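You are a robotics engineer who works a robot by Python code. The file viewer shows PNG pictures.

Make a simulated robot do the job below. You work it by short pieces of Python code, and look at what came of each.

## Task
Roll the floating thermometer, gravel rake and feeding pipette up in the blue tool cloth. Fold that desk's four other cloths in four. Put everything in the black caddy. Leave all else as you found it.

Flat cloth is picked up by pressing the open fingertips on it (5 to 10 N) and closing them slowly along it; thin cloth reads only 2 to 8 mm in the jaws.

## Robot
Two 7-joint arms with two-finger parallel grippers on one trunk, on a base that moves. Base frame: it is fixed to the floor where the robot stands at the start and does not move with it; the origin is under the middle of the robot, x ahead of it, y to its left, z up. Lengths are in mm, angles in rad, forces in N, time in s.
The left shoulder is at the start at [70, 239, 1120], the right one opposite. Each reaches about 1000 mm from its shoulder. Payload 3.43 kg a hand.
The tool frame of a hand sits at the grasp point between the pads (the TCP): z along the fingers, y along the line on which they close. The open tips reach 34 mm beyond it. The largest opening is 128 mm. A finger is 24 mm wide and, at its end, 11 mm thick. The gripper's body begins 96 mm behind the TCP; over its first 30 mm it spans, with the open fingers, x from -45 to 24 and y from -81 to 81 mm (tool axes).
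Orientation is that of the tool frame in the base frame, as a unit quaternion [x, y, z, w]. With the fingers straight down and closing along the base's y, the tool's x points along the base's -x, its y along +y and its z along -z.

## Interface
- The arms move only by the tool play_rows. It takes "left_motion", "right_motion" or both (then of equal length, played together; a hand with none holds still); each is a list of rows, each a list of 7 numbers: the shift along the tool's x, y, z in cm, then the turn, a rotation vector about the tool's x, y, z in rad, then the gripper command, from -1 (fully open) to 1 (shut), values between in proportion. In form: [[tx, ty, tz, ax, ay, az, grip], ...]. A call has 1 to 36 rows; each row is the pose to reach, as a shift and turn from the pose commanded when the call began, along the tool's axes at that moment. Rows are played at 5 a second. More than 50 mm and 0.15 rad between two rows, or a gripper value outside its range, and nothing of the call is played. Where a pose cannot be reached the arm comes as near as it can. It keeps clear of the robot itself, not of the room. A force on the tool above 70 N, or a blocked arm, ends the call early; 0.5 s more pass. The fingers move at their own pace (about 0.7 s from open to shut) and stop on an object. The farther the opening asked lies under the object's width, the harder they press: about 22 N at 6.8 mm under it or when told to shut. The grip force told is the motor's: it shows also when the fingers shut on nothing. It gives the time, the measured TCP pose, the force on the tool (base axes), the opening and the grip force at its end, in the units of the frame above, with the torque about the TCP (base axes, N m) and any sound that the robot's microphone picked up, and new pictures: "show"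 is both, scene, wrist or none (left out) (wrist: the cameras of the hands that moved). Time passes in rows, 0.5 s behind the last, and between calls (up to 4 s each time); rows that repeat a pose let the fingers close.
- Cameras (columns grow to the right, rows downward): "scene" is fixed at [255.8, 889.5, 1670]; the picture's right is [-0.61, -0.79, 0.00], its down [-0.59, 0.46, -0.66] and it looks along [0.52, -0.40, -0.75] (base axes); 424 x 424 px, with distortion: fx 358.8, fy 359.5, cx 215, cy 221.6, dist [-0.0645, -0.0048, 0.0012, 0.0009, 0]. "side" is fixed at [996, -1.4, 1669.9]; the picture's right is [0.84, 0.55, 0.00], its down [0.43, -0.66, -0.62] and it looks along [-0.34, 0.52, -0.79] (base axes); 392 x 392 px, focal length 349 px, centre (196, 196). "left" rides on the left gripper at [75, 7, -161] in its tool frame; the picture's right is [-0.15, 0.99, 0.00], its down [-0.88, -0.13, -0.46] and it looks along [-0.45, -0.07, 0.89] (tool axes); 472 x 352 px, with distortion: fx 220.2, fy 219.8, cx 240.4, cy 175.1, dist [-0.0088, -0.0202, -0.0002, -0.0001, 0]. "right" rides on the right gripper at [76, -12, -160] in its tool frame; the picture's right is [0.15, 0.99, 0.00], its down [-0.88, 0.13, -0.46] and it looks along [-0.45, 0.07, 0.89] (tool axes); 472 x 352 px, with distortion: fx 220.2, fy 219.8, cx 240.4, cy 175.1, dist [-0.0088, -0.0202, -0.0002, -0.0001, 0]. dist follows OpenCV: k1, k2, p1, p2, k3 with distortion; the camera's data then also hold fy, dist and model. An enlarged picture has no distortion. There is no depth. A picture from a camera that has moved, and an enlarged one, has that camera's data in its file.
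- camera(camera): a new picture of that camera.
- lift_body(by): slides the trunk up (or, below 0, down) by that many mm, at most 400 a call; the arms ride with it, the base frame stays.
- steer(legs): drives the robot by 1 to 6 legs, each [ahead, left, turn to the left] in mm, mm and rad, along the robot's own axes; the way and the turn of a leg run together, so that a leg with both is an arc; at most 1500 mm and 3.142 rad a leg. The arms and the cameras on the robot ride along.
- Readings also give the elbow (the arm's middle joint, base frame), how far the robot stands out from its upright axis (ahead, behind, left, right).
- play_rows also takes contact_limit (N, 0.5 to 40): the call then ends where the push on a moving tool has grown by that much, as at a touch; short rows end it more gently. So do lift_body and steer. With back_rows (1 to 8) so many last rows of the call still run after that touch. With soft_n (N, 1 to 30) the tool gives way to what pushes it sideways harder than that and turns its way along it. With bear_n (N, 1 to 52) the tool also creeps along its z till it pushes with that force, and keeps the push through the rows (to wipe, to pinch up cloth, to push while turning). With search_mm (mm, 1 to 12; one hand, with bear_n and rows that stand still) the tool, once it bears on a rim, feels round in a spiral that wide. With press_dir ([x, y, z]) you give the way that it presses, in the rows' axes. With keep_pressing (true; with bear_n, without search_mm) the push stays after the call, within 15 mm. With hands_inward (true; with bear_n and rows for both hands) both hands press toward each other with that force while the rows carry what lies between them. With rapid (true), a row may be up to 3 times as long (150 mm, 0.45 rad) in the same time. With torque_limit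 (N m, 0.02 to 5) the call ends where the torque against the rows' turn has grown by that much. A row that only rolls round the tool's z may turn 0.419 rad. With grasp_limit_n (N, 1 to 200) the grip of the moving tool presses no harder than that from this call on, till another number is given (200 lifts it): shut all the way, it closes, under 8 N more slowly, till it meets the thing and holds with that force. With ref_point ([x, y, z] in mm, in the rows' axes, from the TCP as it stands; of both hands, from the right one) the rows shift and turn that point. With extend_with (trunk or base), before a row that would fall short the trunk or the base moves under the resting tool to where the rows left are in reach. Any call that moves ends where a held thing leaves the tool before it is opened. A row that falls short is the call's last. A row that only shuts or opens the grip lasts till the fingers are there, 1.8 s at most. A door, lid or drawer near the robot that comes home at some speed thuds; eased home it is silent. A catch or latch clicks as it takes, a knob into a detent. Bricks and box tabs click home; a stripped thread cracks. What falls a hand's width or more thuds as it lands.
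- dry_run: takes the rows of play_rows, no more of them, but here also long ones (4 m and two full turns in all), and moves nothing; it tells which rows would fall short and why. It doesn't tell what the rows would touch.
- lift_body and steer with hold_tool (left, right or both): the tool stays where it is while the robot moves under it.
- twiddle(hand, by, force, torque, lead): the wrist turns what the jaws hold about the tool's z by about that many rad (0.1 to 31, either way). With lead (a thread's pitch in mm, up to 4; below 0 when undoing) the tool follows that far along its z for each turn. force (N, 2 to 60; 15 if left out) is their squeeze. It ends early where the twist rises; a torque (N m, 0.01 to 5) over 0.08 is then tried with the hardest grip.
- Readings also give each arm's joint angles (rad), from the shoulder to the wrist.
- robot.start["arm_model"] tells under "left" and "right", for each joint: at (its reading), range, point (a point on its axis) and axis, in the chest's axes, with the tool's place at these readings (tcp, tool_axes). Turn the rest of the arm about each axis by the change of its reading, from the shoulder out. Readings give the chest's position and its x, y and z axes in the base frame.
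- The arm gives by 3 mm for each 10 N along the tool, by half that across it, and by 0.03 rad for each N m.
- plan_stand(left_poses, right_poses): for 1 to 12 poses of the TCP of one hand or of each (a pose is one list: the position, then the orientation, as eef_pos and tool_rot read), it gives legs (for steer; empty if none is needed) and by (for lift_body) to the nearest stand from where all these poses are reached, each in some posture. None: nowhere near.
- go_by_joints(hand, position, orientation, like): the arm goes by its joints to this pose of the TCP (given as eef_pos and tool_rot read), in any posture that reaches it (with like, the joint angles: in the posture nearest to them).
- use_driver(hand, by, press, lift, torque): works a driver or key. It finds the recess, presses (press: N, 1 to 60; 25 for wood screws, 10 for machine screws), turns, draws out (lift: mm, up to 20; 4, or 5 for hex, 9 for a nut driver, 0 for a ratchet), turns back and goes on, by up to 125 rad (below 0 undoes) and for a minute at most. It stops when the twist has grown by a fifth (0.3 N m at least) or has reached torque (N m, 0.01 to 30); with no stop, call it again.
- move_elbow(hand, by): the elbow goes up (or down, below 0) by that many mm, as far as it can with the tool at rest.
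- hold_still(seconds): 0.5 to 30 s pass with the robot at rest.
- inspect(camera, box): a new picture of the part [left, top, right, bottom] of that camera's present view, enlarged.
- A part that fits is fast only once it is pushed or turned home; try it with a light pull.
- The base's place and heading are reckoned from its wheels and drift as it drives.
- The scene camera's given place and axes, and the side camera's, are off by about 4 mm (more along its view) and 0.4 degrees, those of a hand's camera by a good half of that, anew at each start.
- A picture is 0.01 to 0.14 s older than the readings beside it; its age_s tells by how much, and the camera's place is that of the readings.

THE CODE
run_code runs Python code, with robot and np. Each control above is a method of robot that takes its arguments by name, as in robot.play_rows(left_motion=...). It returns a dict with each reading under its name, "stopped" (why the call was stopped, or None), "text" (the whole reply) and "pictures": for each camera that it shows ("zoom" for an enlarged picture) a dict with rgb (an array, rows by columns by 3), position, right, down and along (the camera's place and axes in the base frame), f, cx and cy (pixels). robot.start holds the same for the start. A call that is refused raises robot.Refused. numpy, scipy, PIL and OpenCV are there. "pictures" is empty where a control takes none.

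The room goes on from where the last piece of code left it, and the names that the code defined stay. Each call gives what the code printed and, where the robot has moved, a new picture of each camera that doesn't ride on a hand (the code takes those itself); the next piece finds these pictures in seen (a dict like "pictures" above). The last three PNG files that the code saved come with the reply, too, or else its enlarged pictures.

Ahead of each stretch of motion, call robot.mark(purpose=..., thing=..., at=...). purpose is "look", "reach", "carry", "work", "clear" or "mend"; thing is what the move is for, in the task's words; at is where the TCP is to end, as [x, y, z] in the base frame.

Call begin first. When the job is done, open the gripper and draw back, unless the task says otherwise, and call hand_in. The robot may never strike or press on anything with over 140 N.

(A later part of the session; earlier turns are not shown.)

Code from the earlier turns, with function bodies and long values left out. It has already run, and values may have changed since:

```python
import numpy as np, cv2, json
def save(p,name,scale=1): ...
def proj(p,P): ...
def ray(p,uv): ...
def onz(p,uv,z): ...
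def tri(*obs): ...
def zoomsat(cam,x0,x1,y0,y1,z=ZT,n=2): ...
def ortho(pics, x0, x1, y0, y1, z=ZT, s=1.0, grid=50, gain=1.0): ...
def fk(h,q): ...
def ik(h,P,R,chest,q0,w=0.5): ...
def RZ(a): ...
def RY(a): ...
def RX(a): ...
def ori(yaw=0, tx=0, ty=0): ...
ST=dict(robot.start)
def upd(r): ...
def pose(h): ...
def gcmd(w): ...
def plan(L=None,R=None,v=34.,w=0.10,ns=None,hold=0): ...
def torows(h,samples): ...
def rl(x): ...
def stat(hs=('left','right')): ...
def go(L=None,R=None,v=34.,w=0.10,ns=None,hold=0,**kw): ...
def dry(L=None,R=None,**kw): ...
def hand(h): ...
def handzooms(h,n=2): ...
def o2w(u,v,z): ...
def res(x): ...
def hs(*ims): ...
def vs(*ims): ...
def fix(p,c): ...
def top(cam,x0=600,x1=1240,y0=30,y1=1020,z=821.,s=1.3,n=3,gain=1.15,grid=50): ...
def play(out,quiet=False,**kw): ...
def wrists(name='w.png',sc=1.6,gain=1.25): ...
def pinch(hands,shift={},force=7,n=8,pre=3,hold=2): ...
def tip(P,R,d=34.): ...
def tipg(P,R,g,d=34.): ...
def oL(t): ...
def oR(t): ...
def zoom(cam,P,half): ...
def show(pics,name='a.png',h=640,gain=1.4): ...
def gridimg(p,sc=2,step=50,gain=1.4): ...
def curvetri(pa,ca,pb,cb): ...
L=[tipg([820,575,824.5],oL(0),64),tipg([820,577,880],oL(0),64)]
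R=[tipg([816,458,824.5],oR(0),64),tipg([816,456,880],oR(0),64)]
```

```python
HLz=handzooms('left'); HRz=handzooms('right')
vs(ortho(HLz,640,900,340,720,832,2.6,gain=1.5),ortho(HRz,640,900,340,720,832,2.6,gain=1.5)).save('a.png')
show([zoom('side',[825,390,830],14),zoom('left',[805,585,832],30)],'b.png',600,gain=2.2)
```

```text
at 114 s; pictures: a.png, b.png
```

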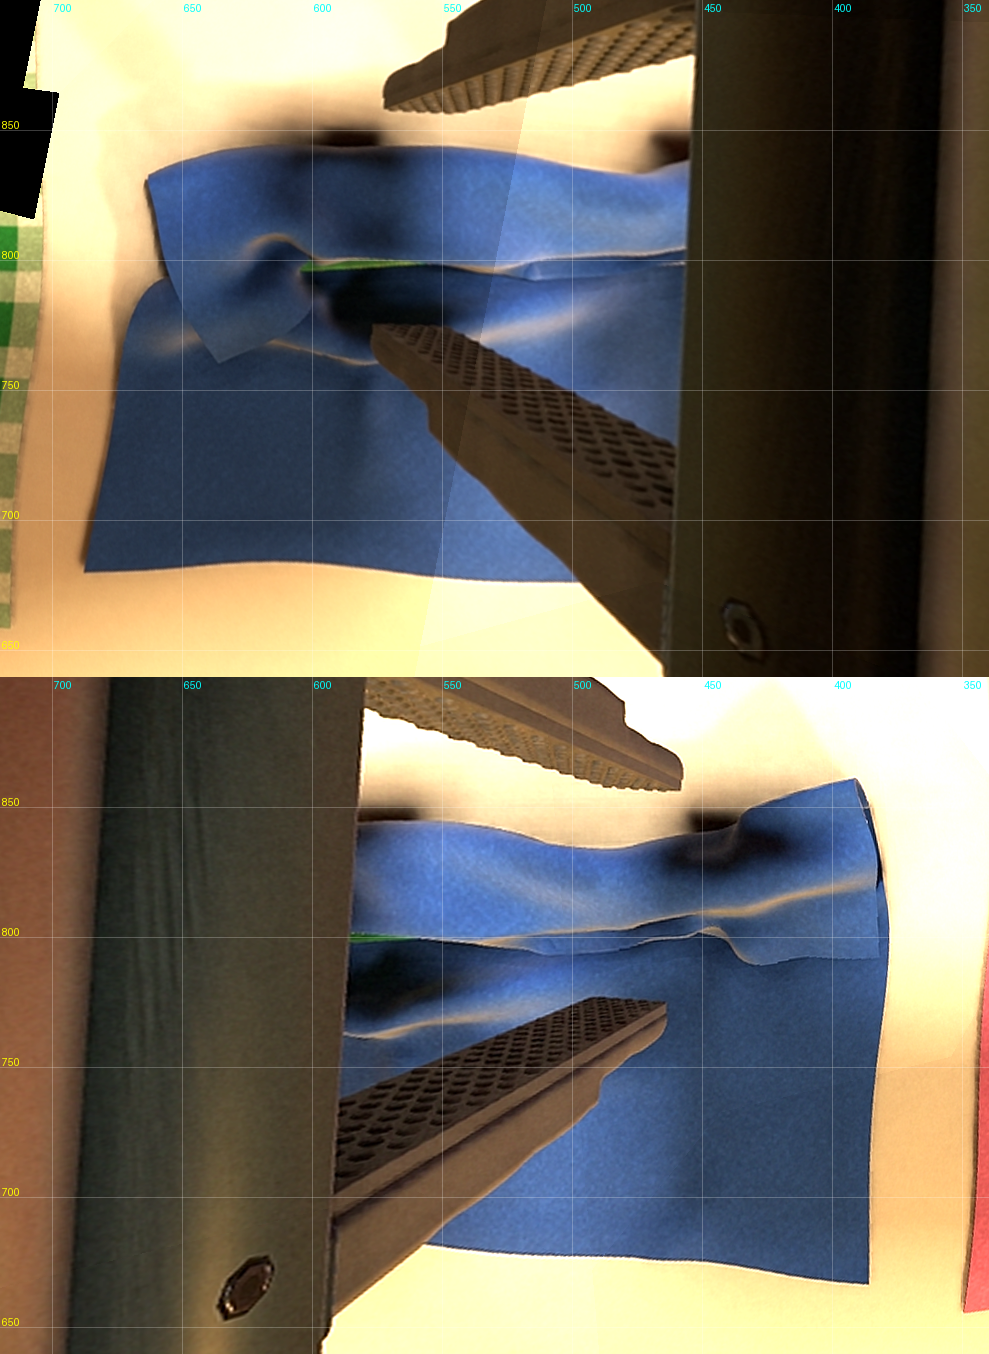

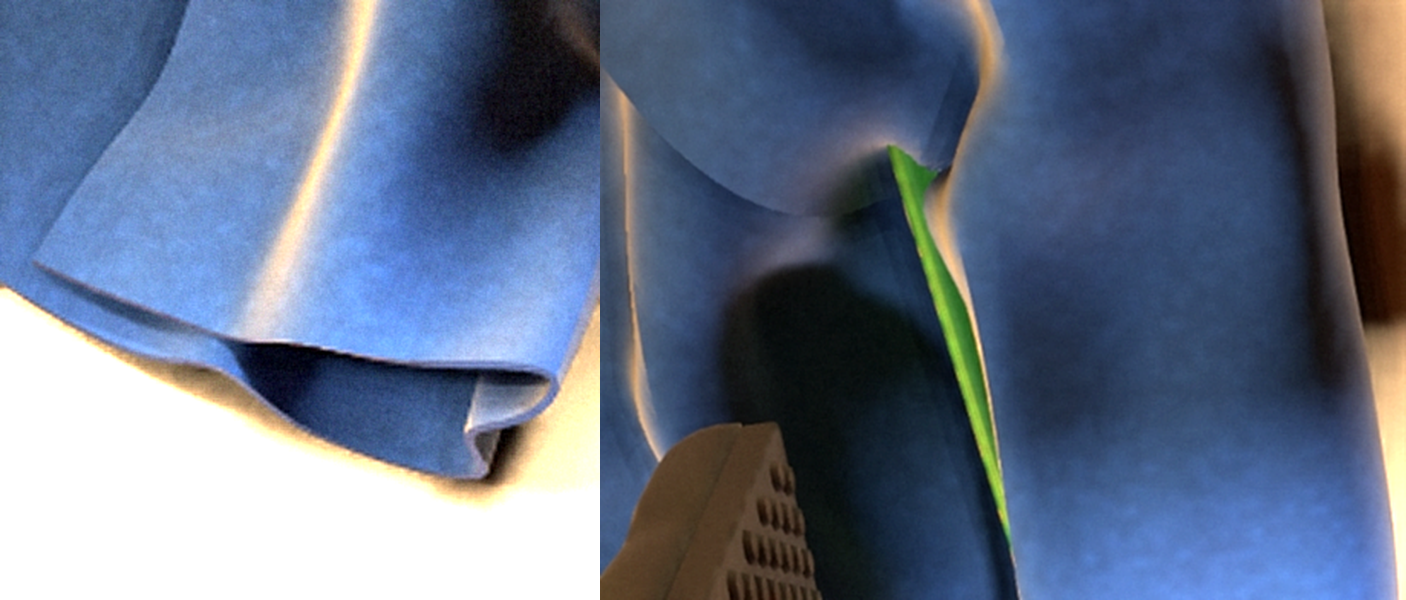

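```python
YW=-2.
robot.mark(purpose='work',thing='blue tool cloth, grip the wrapped tools',at=[818,580,858])
L=[tipg([820,580,835],oL(0),58),tipg([819,580,823.3],oL(0),54)]
R=[tipg([817,464,835],oR(0),54),tipg([817,464,823.3],oR(0),50)]
r=go(L,R,ns=[3,2],quiet=True)
r=go([(None,None,0)],[(None,None,0)],ns=[1],hold=2,grasp_limit_n=3.5)
print(ST['clock'])
show([zoom('left',[820,600,835],90),zoom('right',[820,430,835],90)],'a.png',640,gain=1.4)
show([zoom('side',[820,430,835],40)],'b.png',600)
```

```text
left pos [819.1 579.9 857.4] z [-0. -0. -1.] F [0.1, -0.4, -0.2] gap 28.5 gF 3.3 elb [690.0, 891.0, 1137.0] q [ 1.02  0.52 -1.49  1.81  1.06 -1.49 -0.33]
right pos [816.8 463.8 857.4] z [-0. -0. -1.] F [-1.0, 1.3, -0.4] gap 27.0 gF 4.7 elb [728.0, 137.0, 1121.0] q [ 1.02  0.29 -1.49  1.69  1.03 -1.55 -0.14]
118.2
at 121 s; pictures: scene, side, a.png, b.png
```

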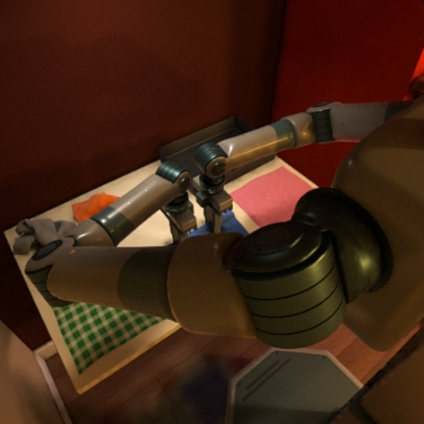

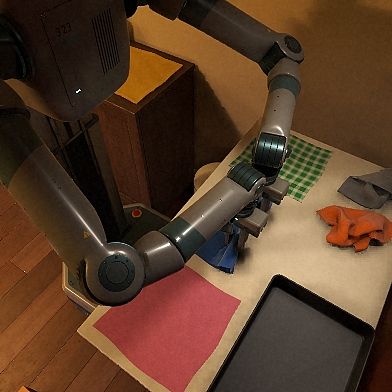

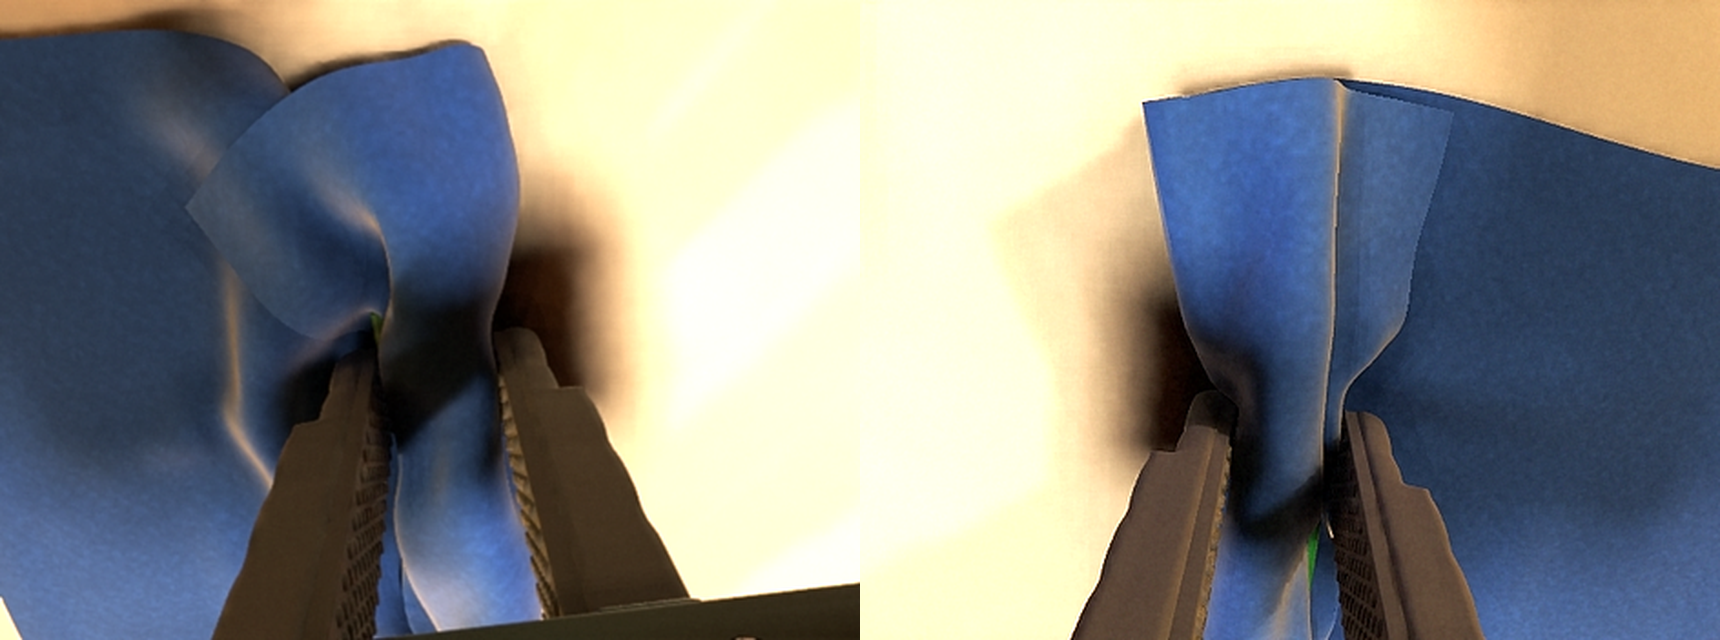

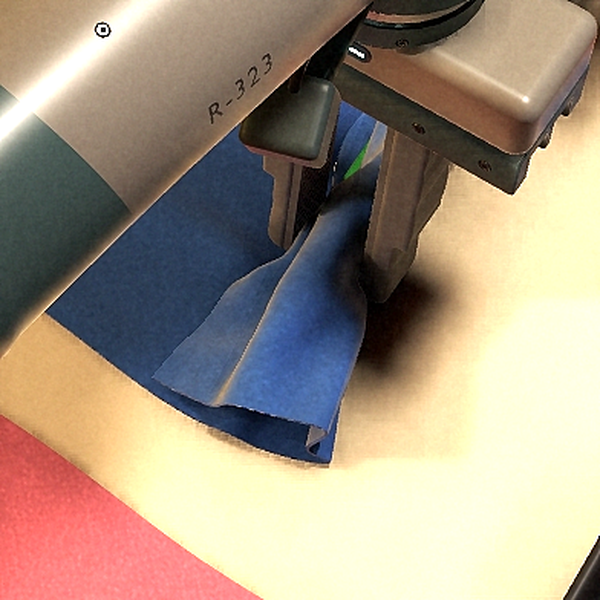

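```python
show([zoom('side',[810,500,835],16),zoom('right',[808,500,835],30)],'a.png',700,gain=1.8)
show([zoom('left',[805,605,833],28),zoom('left',[805,530,833],28)],'b.png',600,gain=2.0)
```

```text
at 128 s; pictures: a.png, b.png
```

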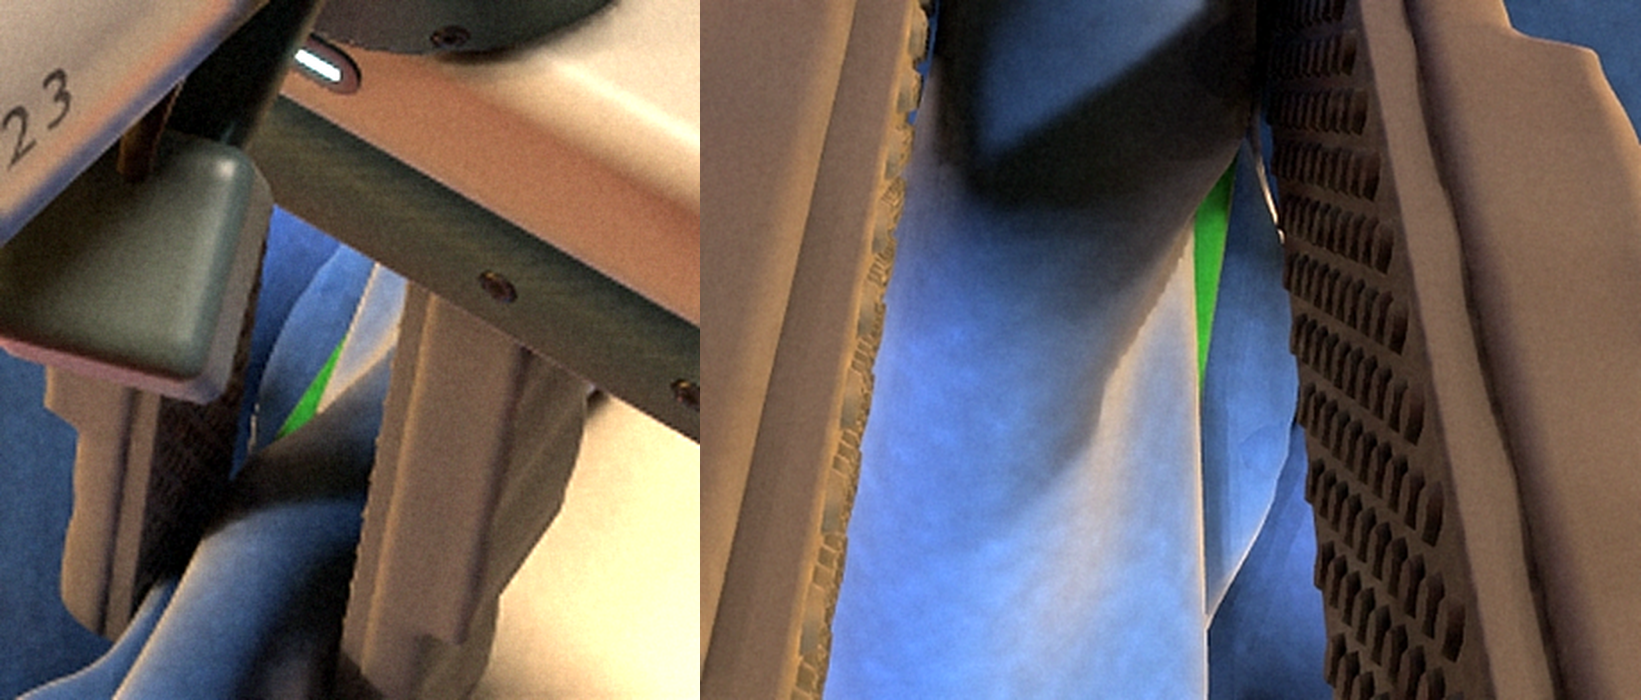

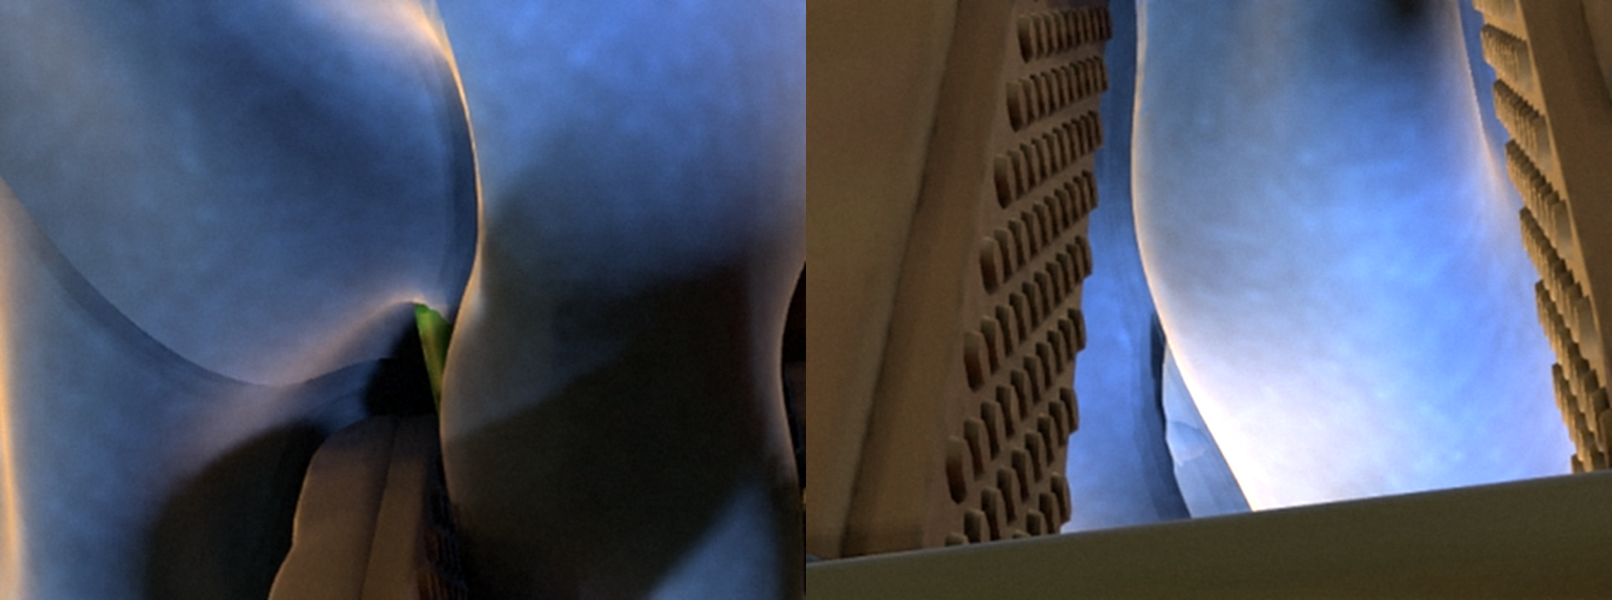

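```python
robot.mark(purpose='mend',thing='blue tool cloth, flap corners',at=[790,645,900])
L=[tipg([819,580,824],oL(0),56),tipg([819,585,866],oL(0),56),tipg([795,640,872],oL(0),40)]
R=[tipg([817,464,824],oR(0),56),tipg([817,460,866],oR(0),56),tipg([810,400,872],oR(0),40)]
r=go(L,R,ns=[2,3,4],hold=1)
HLz=handzooms('left'); HRz=handzooms('right')
hs(ortho(HLz,660,900,520,720,826,3.5,gain=1.4),ortho(HRz,660,900,330,530,826,3.5,gain=1.4)).save('a.png')
show([zoom('side',[820,420,835],35),zoom('side',[800,640,830],25)],'b.png',700)
```

```text
left pos [794.2 639.9 905.3] z [ 0. -0. -1.] F [-0.5, -0.1, -1.1] gap 40.6 gF 0.0 elb [666.0, 954.0, 1170.0] q [ 1.06  0.69 -1.46  2.    1.12 -1.53 -0.31]
right pos [810.2 400.  905.7] z [ 0.  0. -1.] F [0.1, 0.5, -0.1] gap 41.2 gF 0.0 elb [722.0, 71.0, 1149.0] q [ 1.07  0.45 -1.45  1.88  1.1  -1.6  -0.13]
at 131 s; pictures: scene, side, a.png, b.png
```

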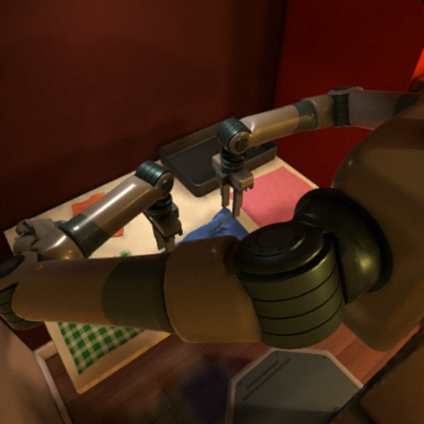

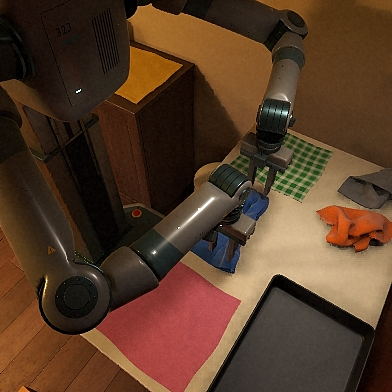

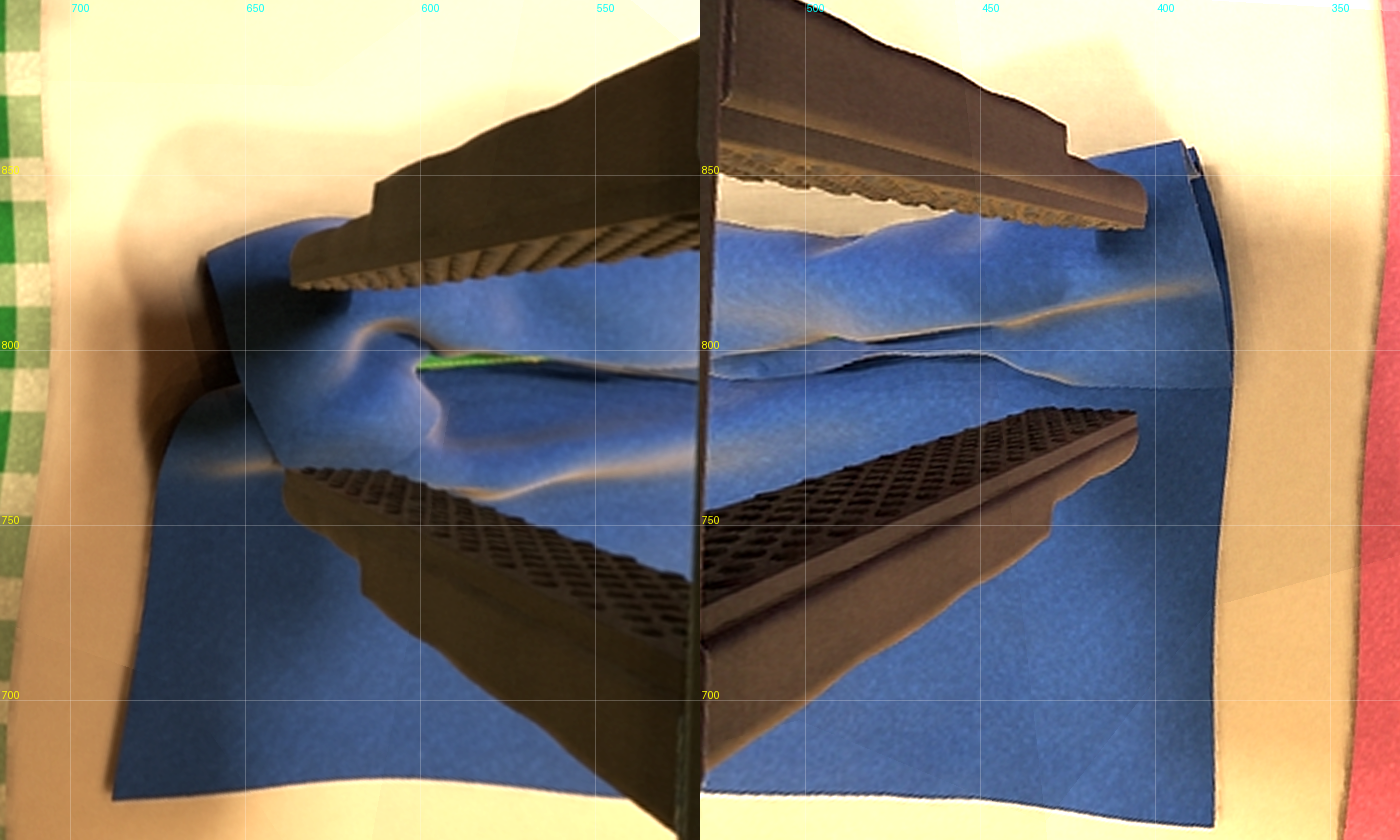

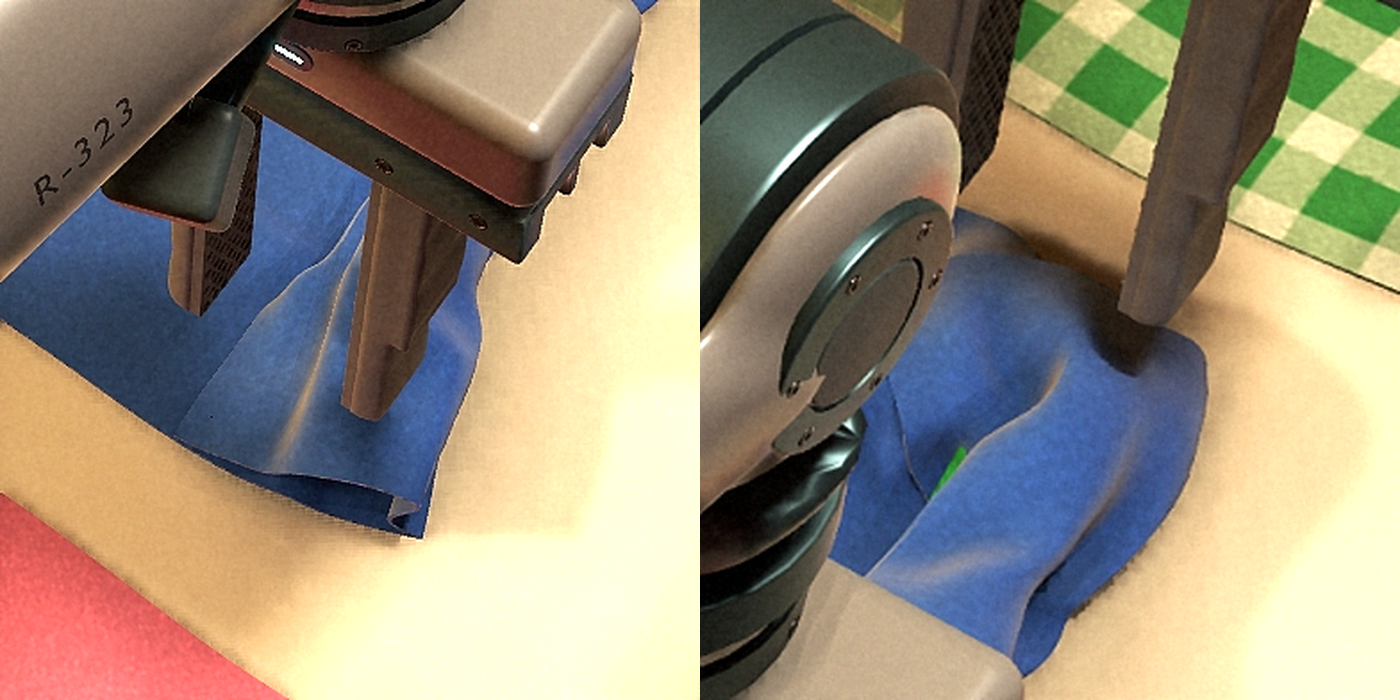

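```python
L=[tipg([801,648,855],oL(0),52),tipg([801,648,840],oL(0),52),(None,None,0)]
R=[tipg([815,396,845],oR(0),52),tipg([816,396,826],oR(0),52),(None,None,0)]
r=go(L,R,ns=[2,2,1],hold=2,grasp_limit_n=200)
if not r['stopped']:
    r=go([tipg([812,648,862],oL(0),0)],[tipg([826,397,856],oR(0),0)],v=10)
wrists()
show([zoom('side',[820,480,835],55)],'b.png',700)
```

```text
left pos [801.  648.1 874.4] z [-0. -0. -1.] F [-0.1, -0.2, -0.8] gap 2.8 gF 21.7 elb [660.0, 954.0, 1158.1] q [ 1.03  0.69 -1.48  1.93  1.09 -1.48 -0.37]
right pos [815.4 396.2 860. ] z [ 0.  0. -1.] F [0.1, 0.6, -0.4] gap 18.9 gF 21.9 elb [712.0, 74.0, 1129.0] q [ 1.01  0.45 -1.48  1.8   1.04 -1.53 -0.18]
left pos [811.5 647.7 895.4] z [ 0.  0. -1.] F [-0.3, -0.1, -1.2] gap 2.8 gF 22.4 elb [667.0, 953.0, 1169.0] q [ 1.06  0.68 -1.46  1.94  1.12 -1.51 -0.38]
right pos [826.6 397.  889.3] z [ 0.  0. -1.] F [-0.3, 0.3, -1.5] gap 18.6 gF 22.6 elb [720.0, 74.0, 1144.0] q [ 1.06  0.44 -1.46  1.81  1.09 -1.57 -0.18]
at 135 s; pictures: scene, side, w.png, b.png
```

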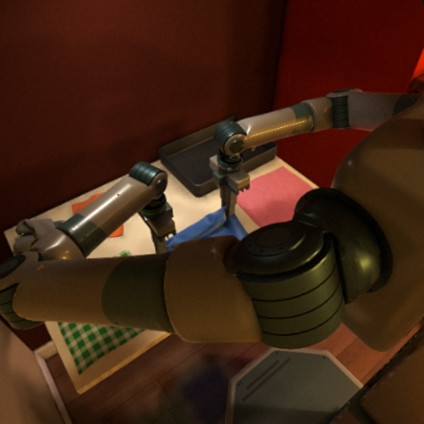

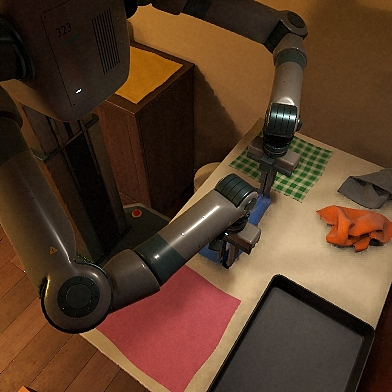

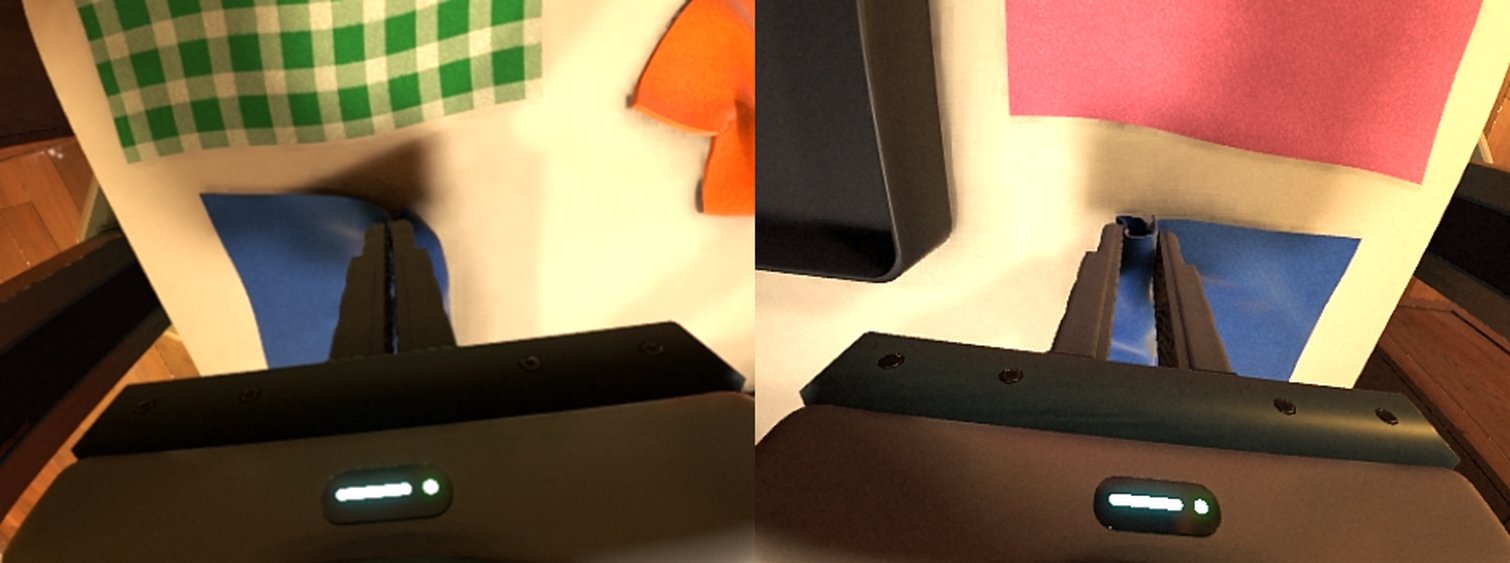

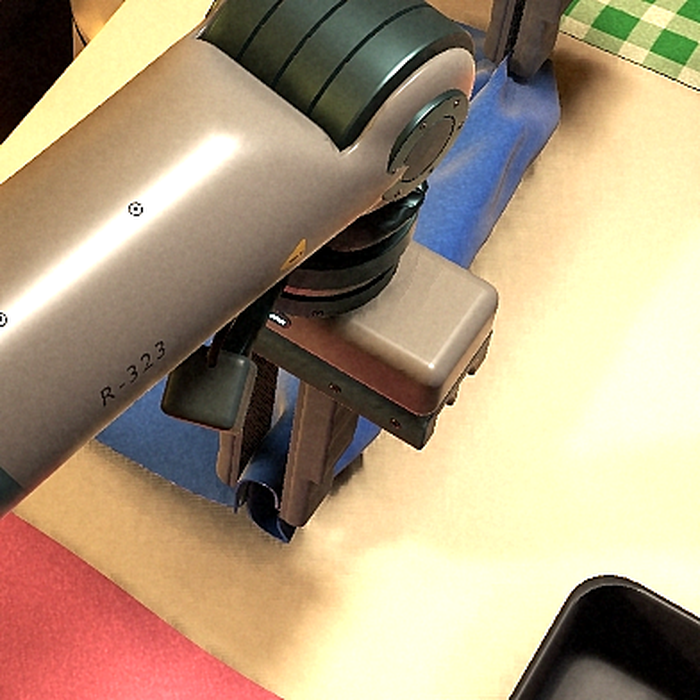

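```python
show([zoom('side',[826,392,855],16),zoom('right',[826,400,855],35)],'a.png',700,gain=1.8)
show([zoom('left',[810,640,850],60),zoom('scene',[820,450,840],35)],'b.png',600,gain=1.8)
```

```text
at 135 s; pictures: a.png, b.png
```

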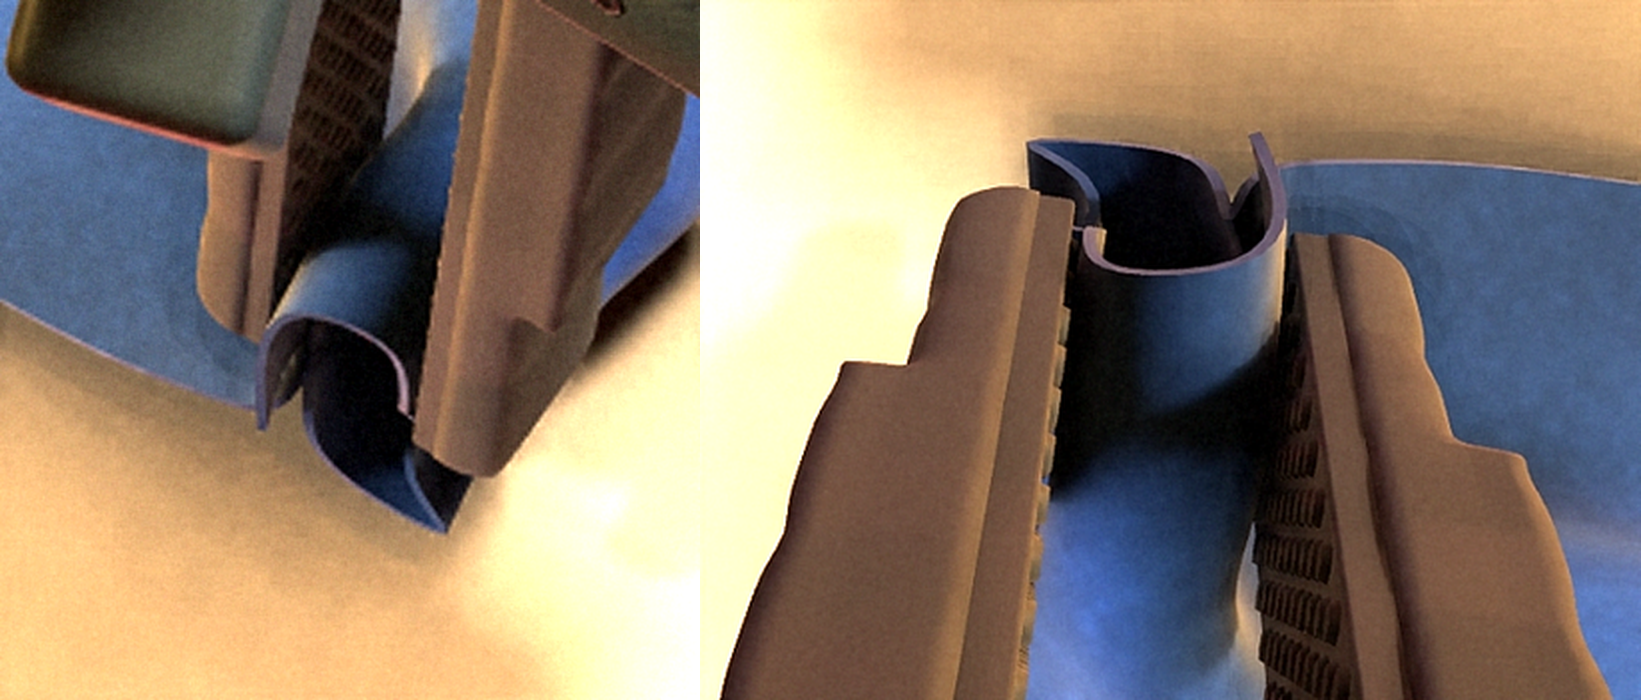

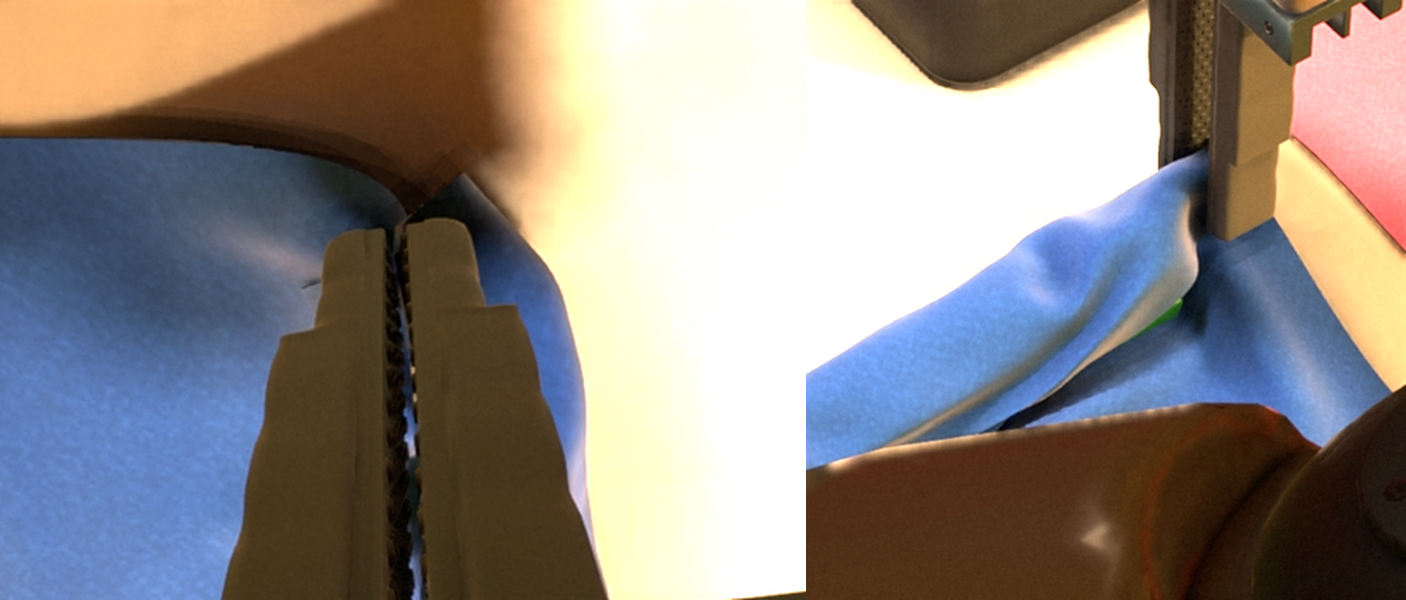

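```python
L=[tipg([820,648,870],oL(0),0),tipg([826,648,876],oL(0),0),tipg([836,648,884],oL(0),0)]
R=[tipg([826,397,828],oR(0),0),tipg([826,397,828],oR(0),44),tipg([815,400,880],oR(-15),44)]
r=go(L,R,ns=[4,2,5],hold=1)
wrists()
show([zoom('side',[820,500,835],55),zoom('right',[820,450,835],90)],'b.png',700)
```

```text
left pos [836.4 647.3 918.2] z [ 0.  0. -1.] F [0.0, 0.5, -1.3] gap 2.8 gF 21.9 elb [678.0, 947.0, 1181.0] q [ 1.11  0.66 -1.44  1.89  1.17 -1.54 -0.42]
right pos [806.1 400.3 913.3] z [ 0.26 -0.01 -0.97] F [-0.6, 0.3, -1.6] gap 44.0 gF 0.0 elb [717.0, 65.0, 1145.0] q [ 1.06  0.47 -1.53  2.06  0.81 -1.63  0.04]
at 138 s; pictures: scene, side, w.png, b.png
```

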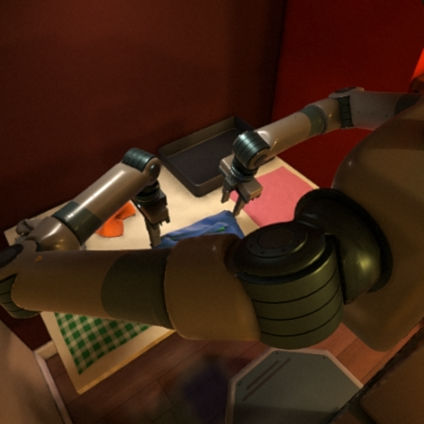

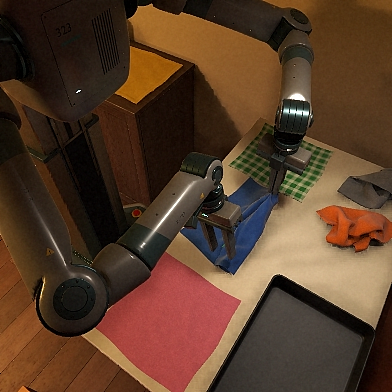

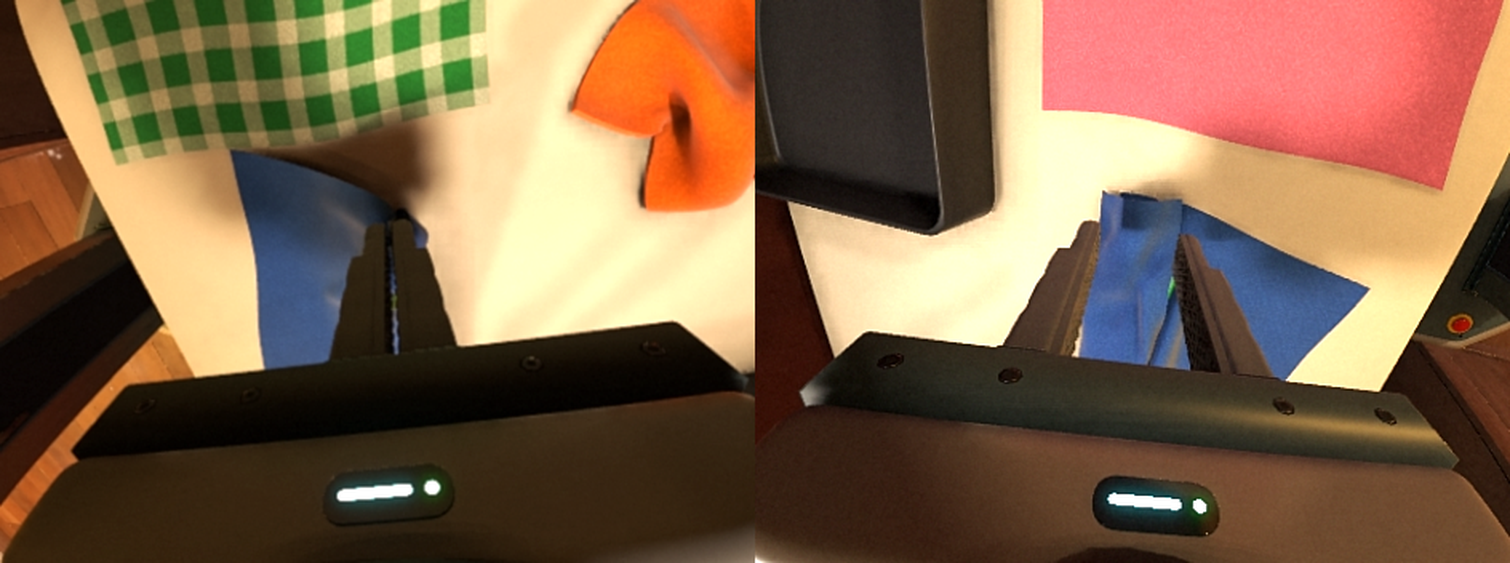

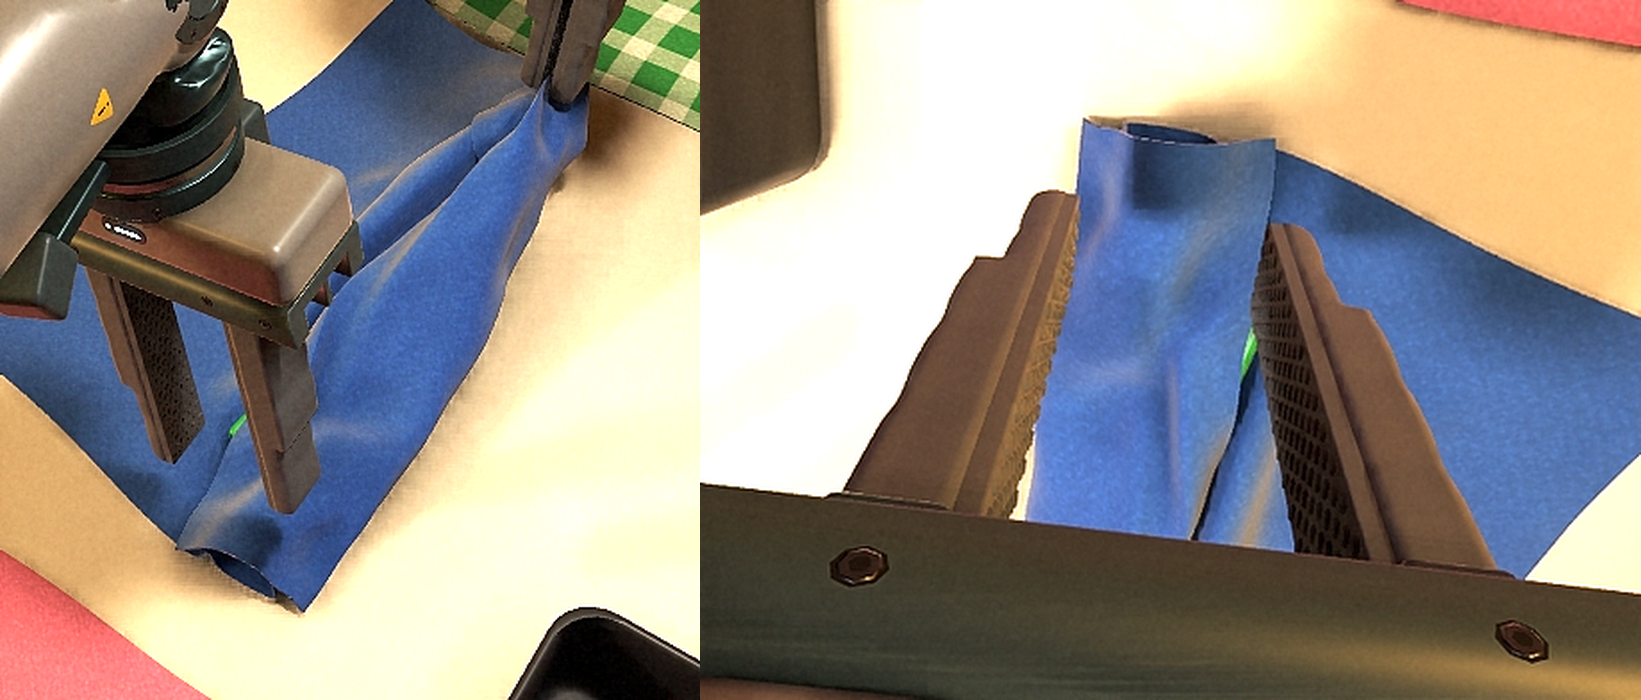

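```python
L=[tipg([822,652,840],oL(0),0),tipg([822,652,840],oL(0),40),tipg([815,650,885],oL(0),40),tipg([740,640,895],oL(-15),30)]
R=[tipg([790,402,885],oR(-15),40),(None,),tipg([760,410,890],oR(-15),34),tipg([720,420,895],oR(-15),30)]
dry(L,R,ns=[4,2,3,4])
r=go(L,R,ns=[4,2,3,4],hold=1)
HLz=handzooms('left'); HRz=handzooms('right')
hs(ortho(HLz,640,900,500,740,826,3.3,gain=1.5),ortho(HRz,640,900,330,570,826,3.3,gain=1.5)).save('a.png')
top('side',620,920,340,740,z=826,s=2.5,n=2,gain=1.4).save('b.png')
```

```text
dry 13 every row is in reach
left pos [731.4 641.3 928.5] z [ 0.26 -0.01 -0.97] F [0.1, 0.6, -0.1] gap 29.4 gF 0.0 elb [637.0, 979.0, 1159.0] q [ 1.    0.76 -1.52  2.36  0.77 -1.61 -0.05]
right pos [710.9 420.2 927.7] z [ 0.26 -0.01 -0.97] F [0.4, 0.0, -1.4] gap 30.1 gF 0.1 elb [717.0, 93.0, 1125.0] q [ 1.02  0.4  -1.6   2.28  0.77 -1.8   0.28]
at 141 s; pictures: scene, side, a.png, b.png
```

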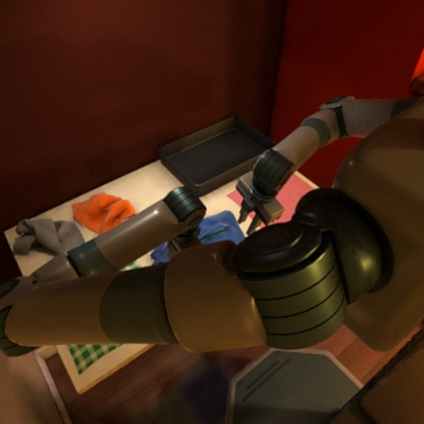

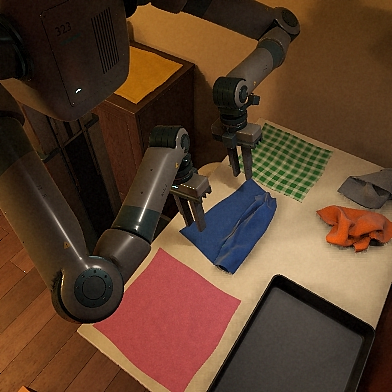

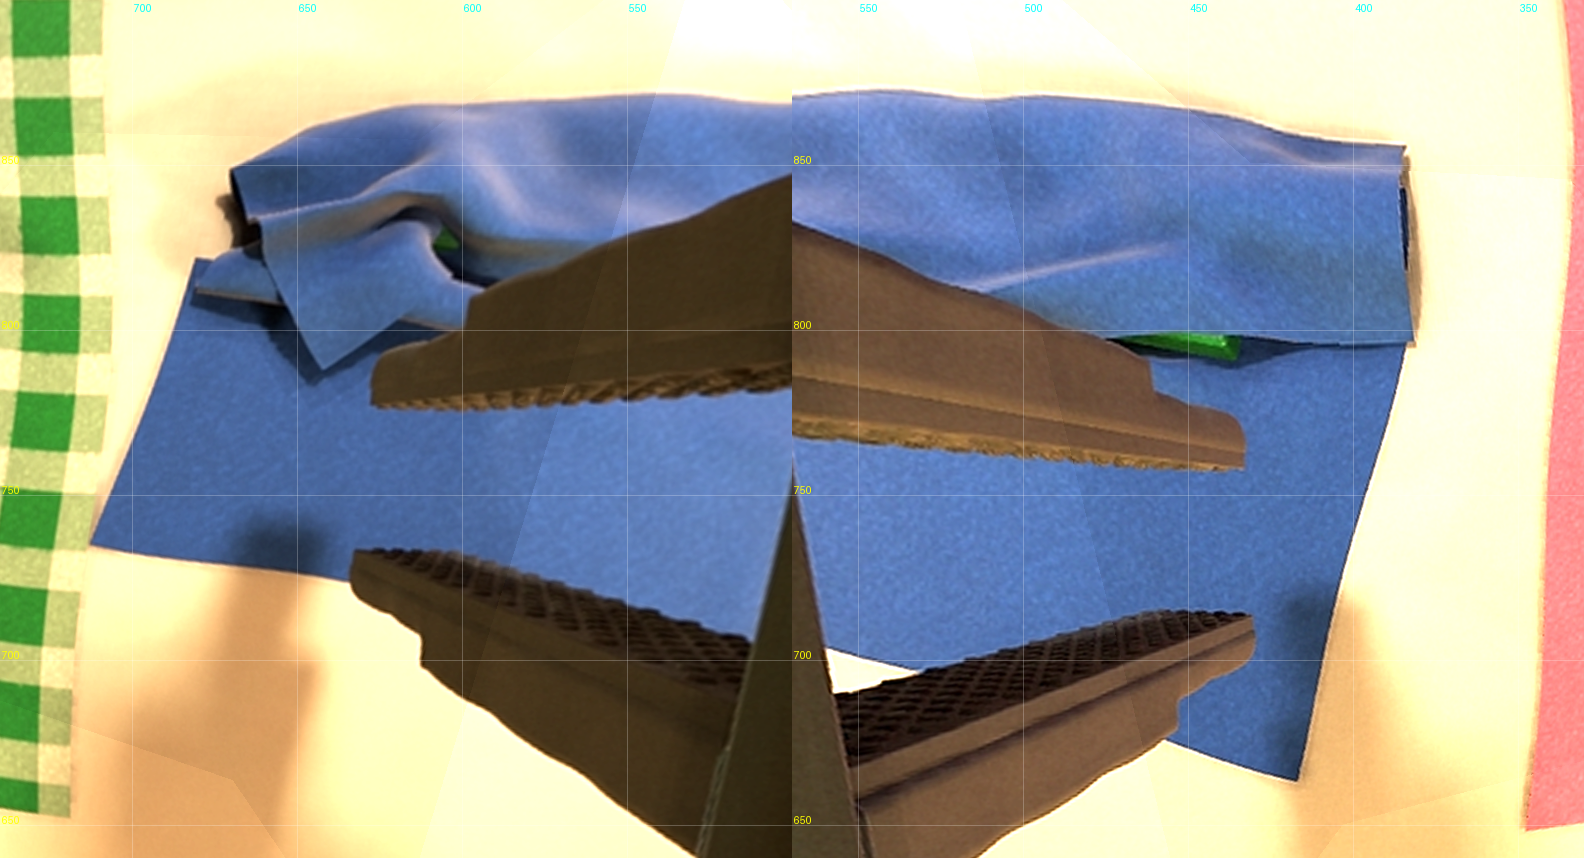

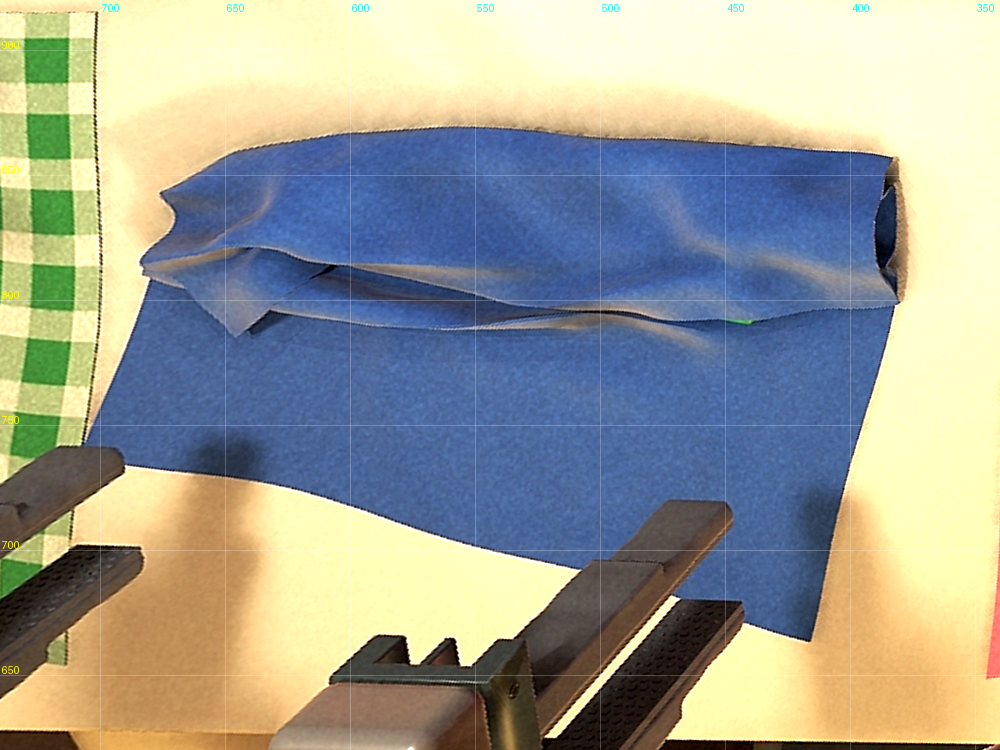

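```python
robot.mark(purpose='mend',thing='blue tool cloth, flap corners',at=[793,638,862])
L=[tipg([775,640,885],ori(-30),44),tipg([791,637,858],ori(0),50)]
R=[tipg([770,402,885],ori(30),40),tipg([797,394,858],ori(0),36)]
dry(L,R,w=0.11)
r=go(L,R,w=0.11,hold=1)
Zl3=zoom('left',[800,637,835],50); Zr3=zoom('right',[800,395,830],50)
hs(gridimg(Zl3),gridimg(Zr3)).save('a.png')
print(tri((Zl3,proj(Zl3,[788,642,826])[0]),(HLz[0],proj(HLz[0],[788,642,826])[0])))
for z in (826,835,845):
    C=HLz[0]['position']; P=C+(np.array([788,642,826])-C)*(z-C[2])/(826-C[2]); print(z,P,proj(Zl3,P))
for z in (822,828,835):
    C=HRz[0]['position']; P=C+(np.array([796.5,381.5,826])-C)*(z-C[2])/(826-C[2]); print(z,P,proj(Zr3,P))
```

```text
dry 16 every row is in reach
left pos [790.7 635.9 892.4] z [-0.  0. -1.] F [-2.4, 1.9, 0.1] gap 50.5 gF 0.1 elb [632.0, 934.0, 1099.0] q [ 0.82  0.63 -1.17  1.98  0.99 -1.72  1.17]
right pos [797.1 394.1 892.1] z [-0.    0.01 -1.  ] F [-2.1, -0.9, -0.7] gap 36.3 gF 0.1 elb [681.0, 77.0, 1084.0] q [ 0.86  0.44 -1.23  1.9   0.96 -1.76  1.31]
(array([787.943, 642.028, 826.169]), [0.0, 0.0])
826 [788. 642. 826.] [[248.812 128.261]]
835 [784.926 644.604 835.   ] [[257.475 126.062]]
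845 [781.511 647.496 845.   ] [[268.007 123.388]]
822 [798.335 382.053 822.   ] [[195.609 159.112]]
828 [795.582 381.223 828.   ] [[193.15  156.433]]
835 [792.37  380.256 835.   ] [[190.099 153.108]]
at 145 s; pictures: scene, side, a.png
```

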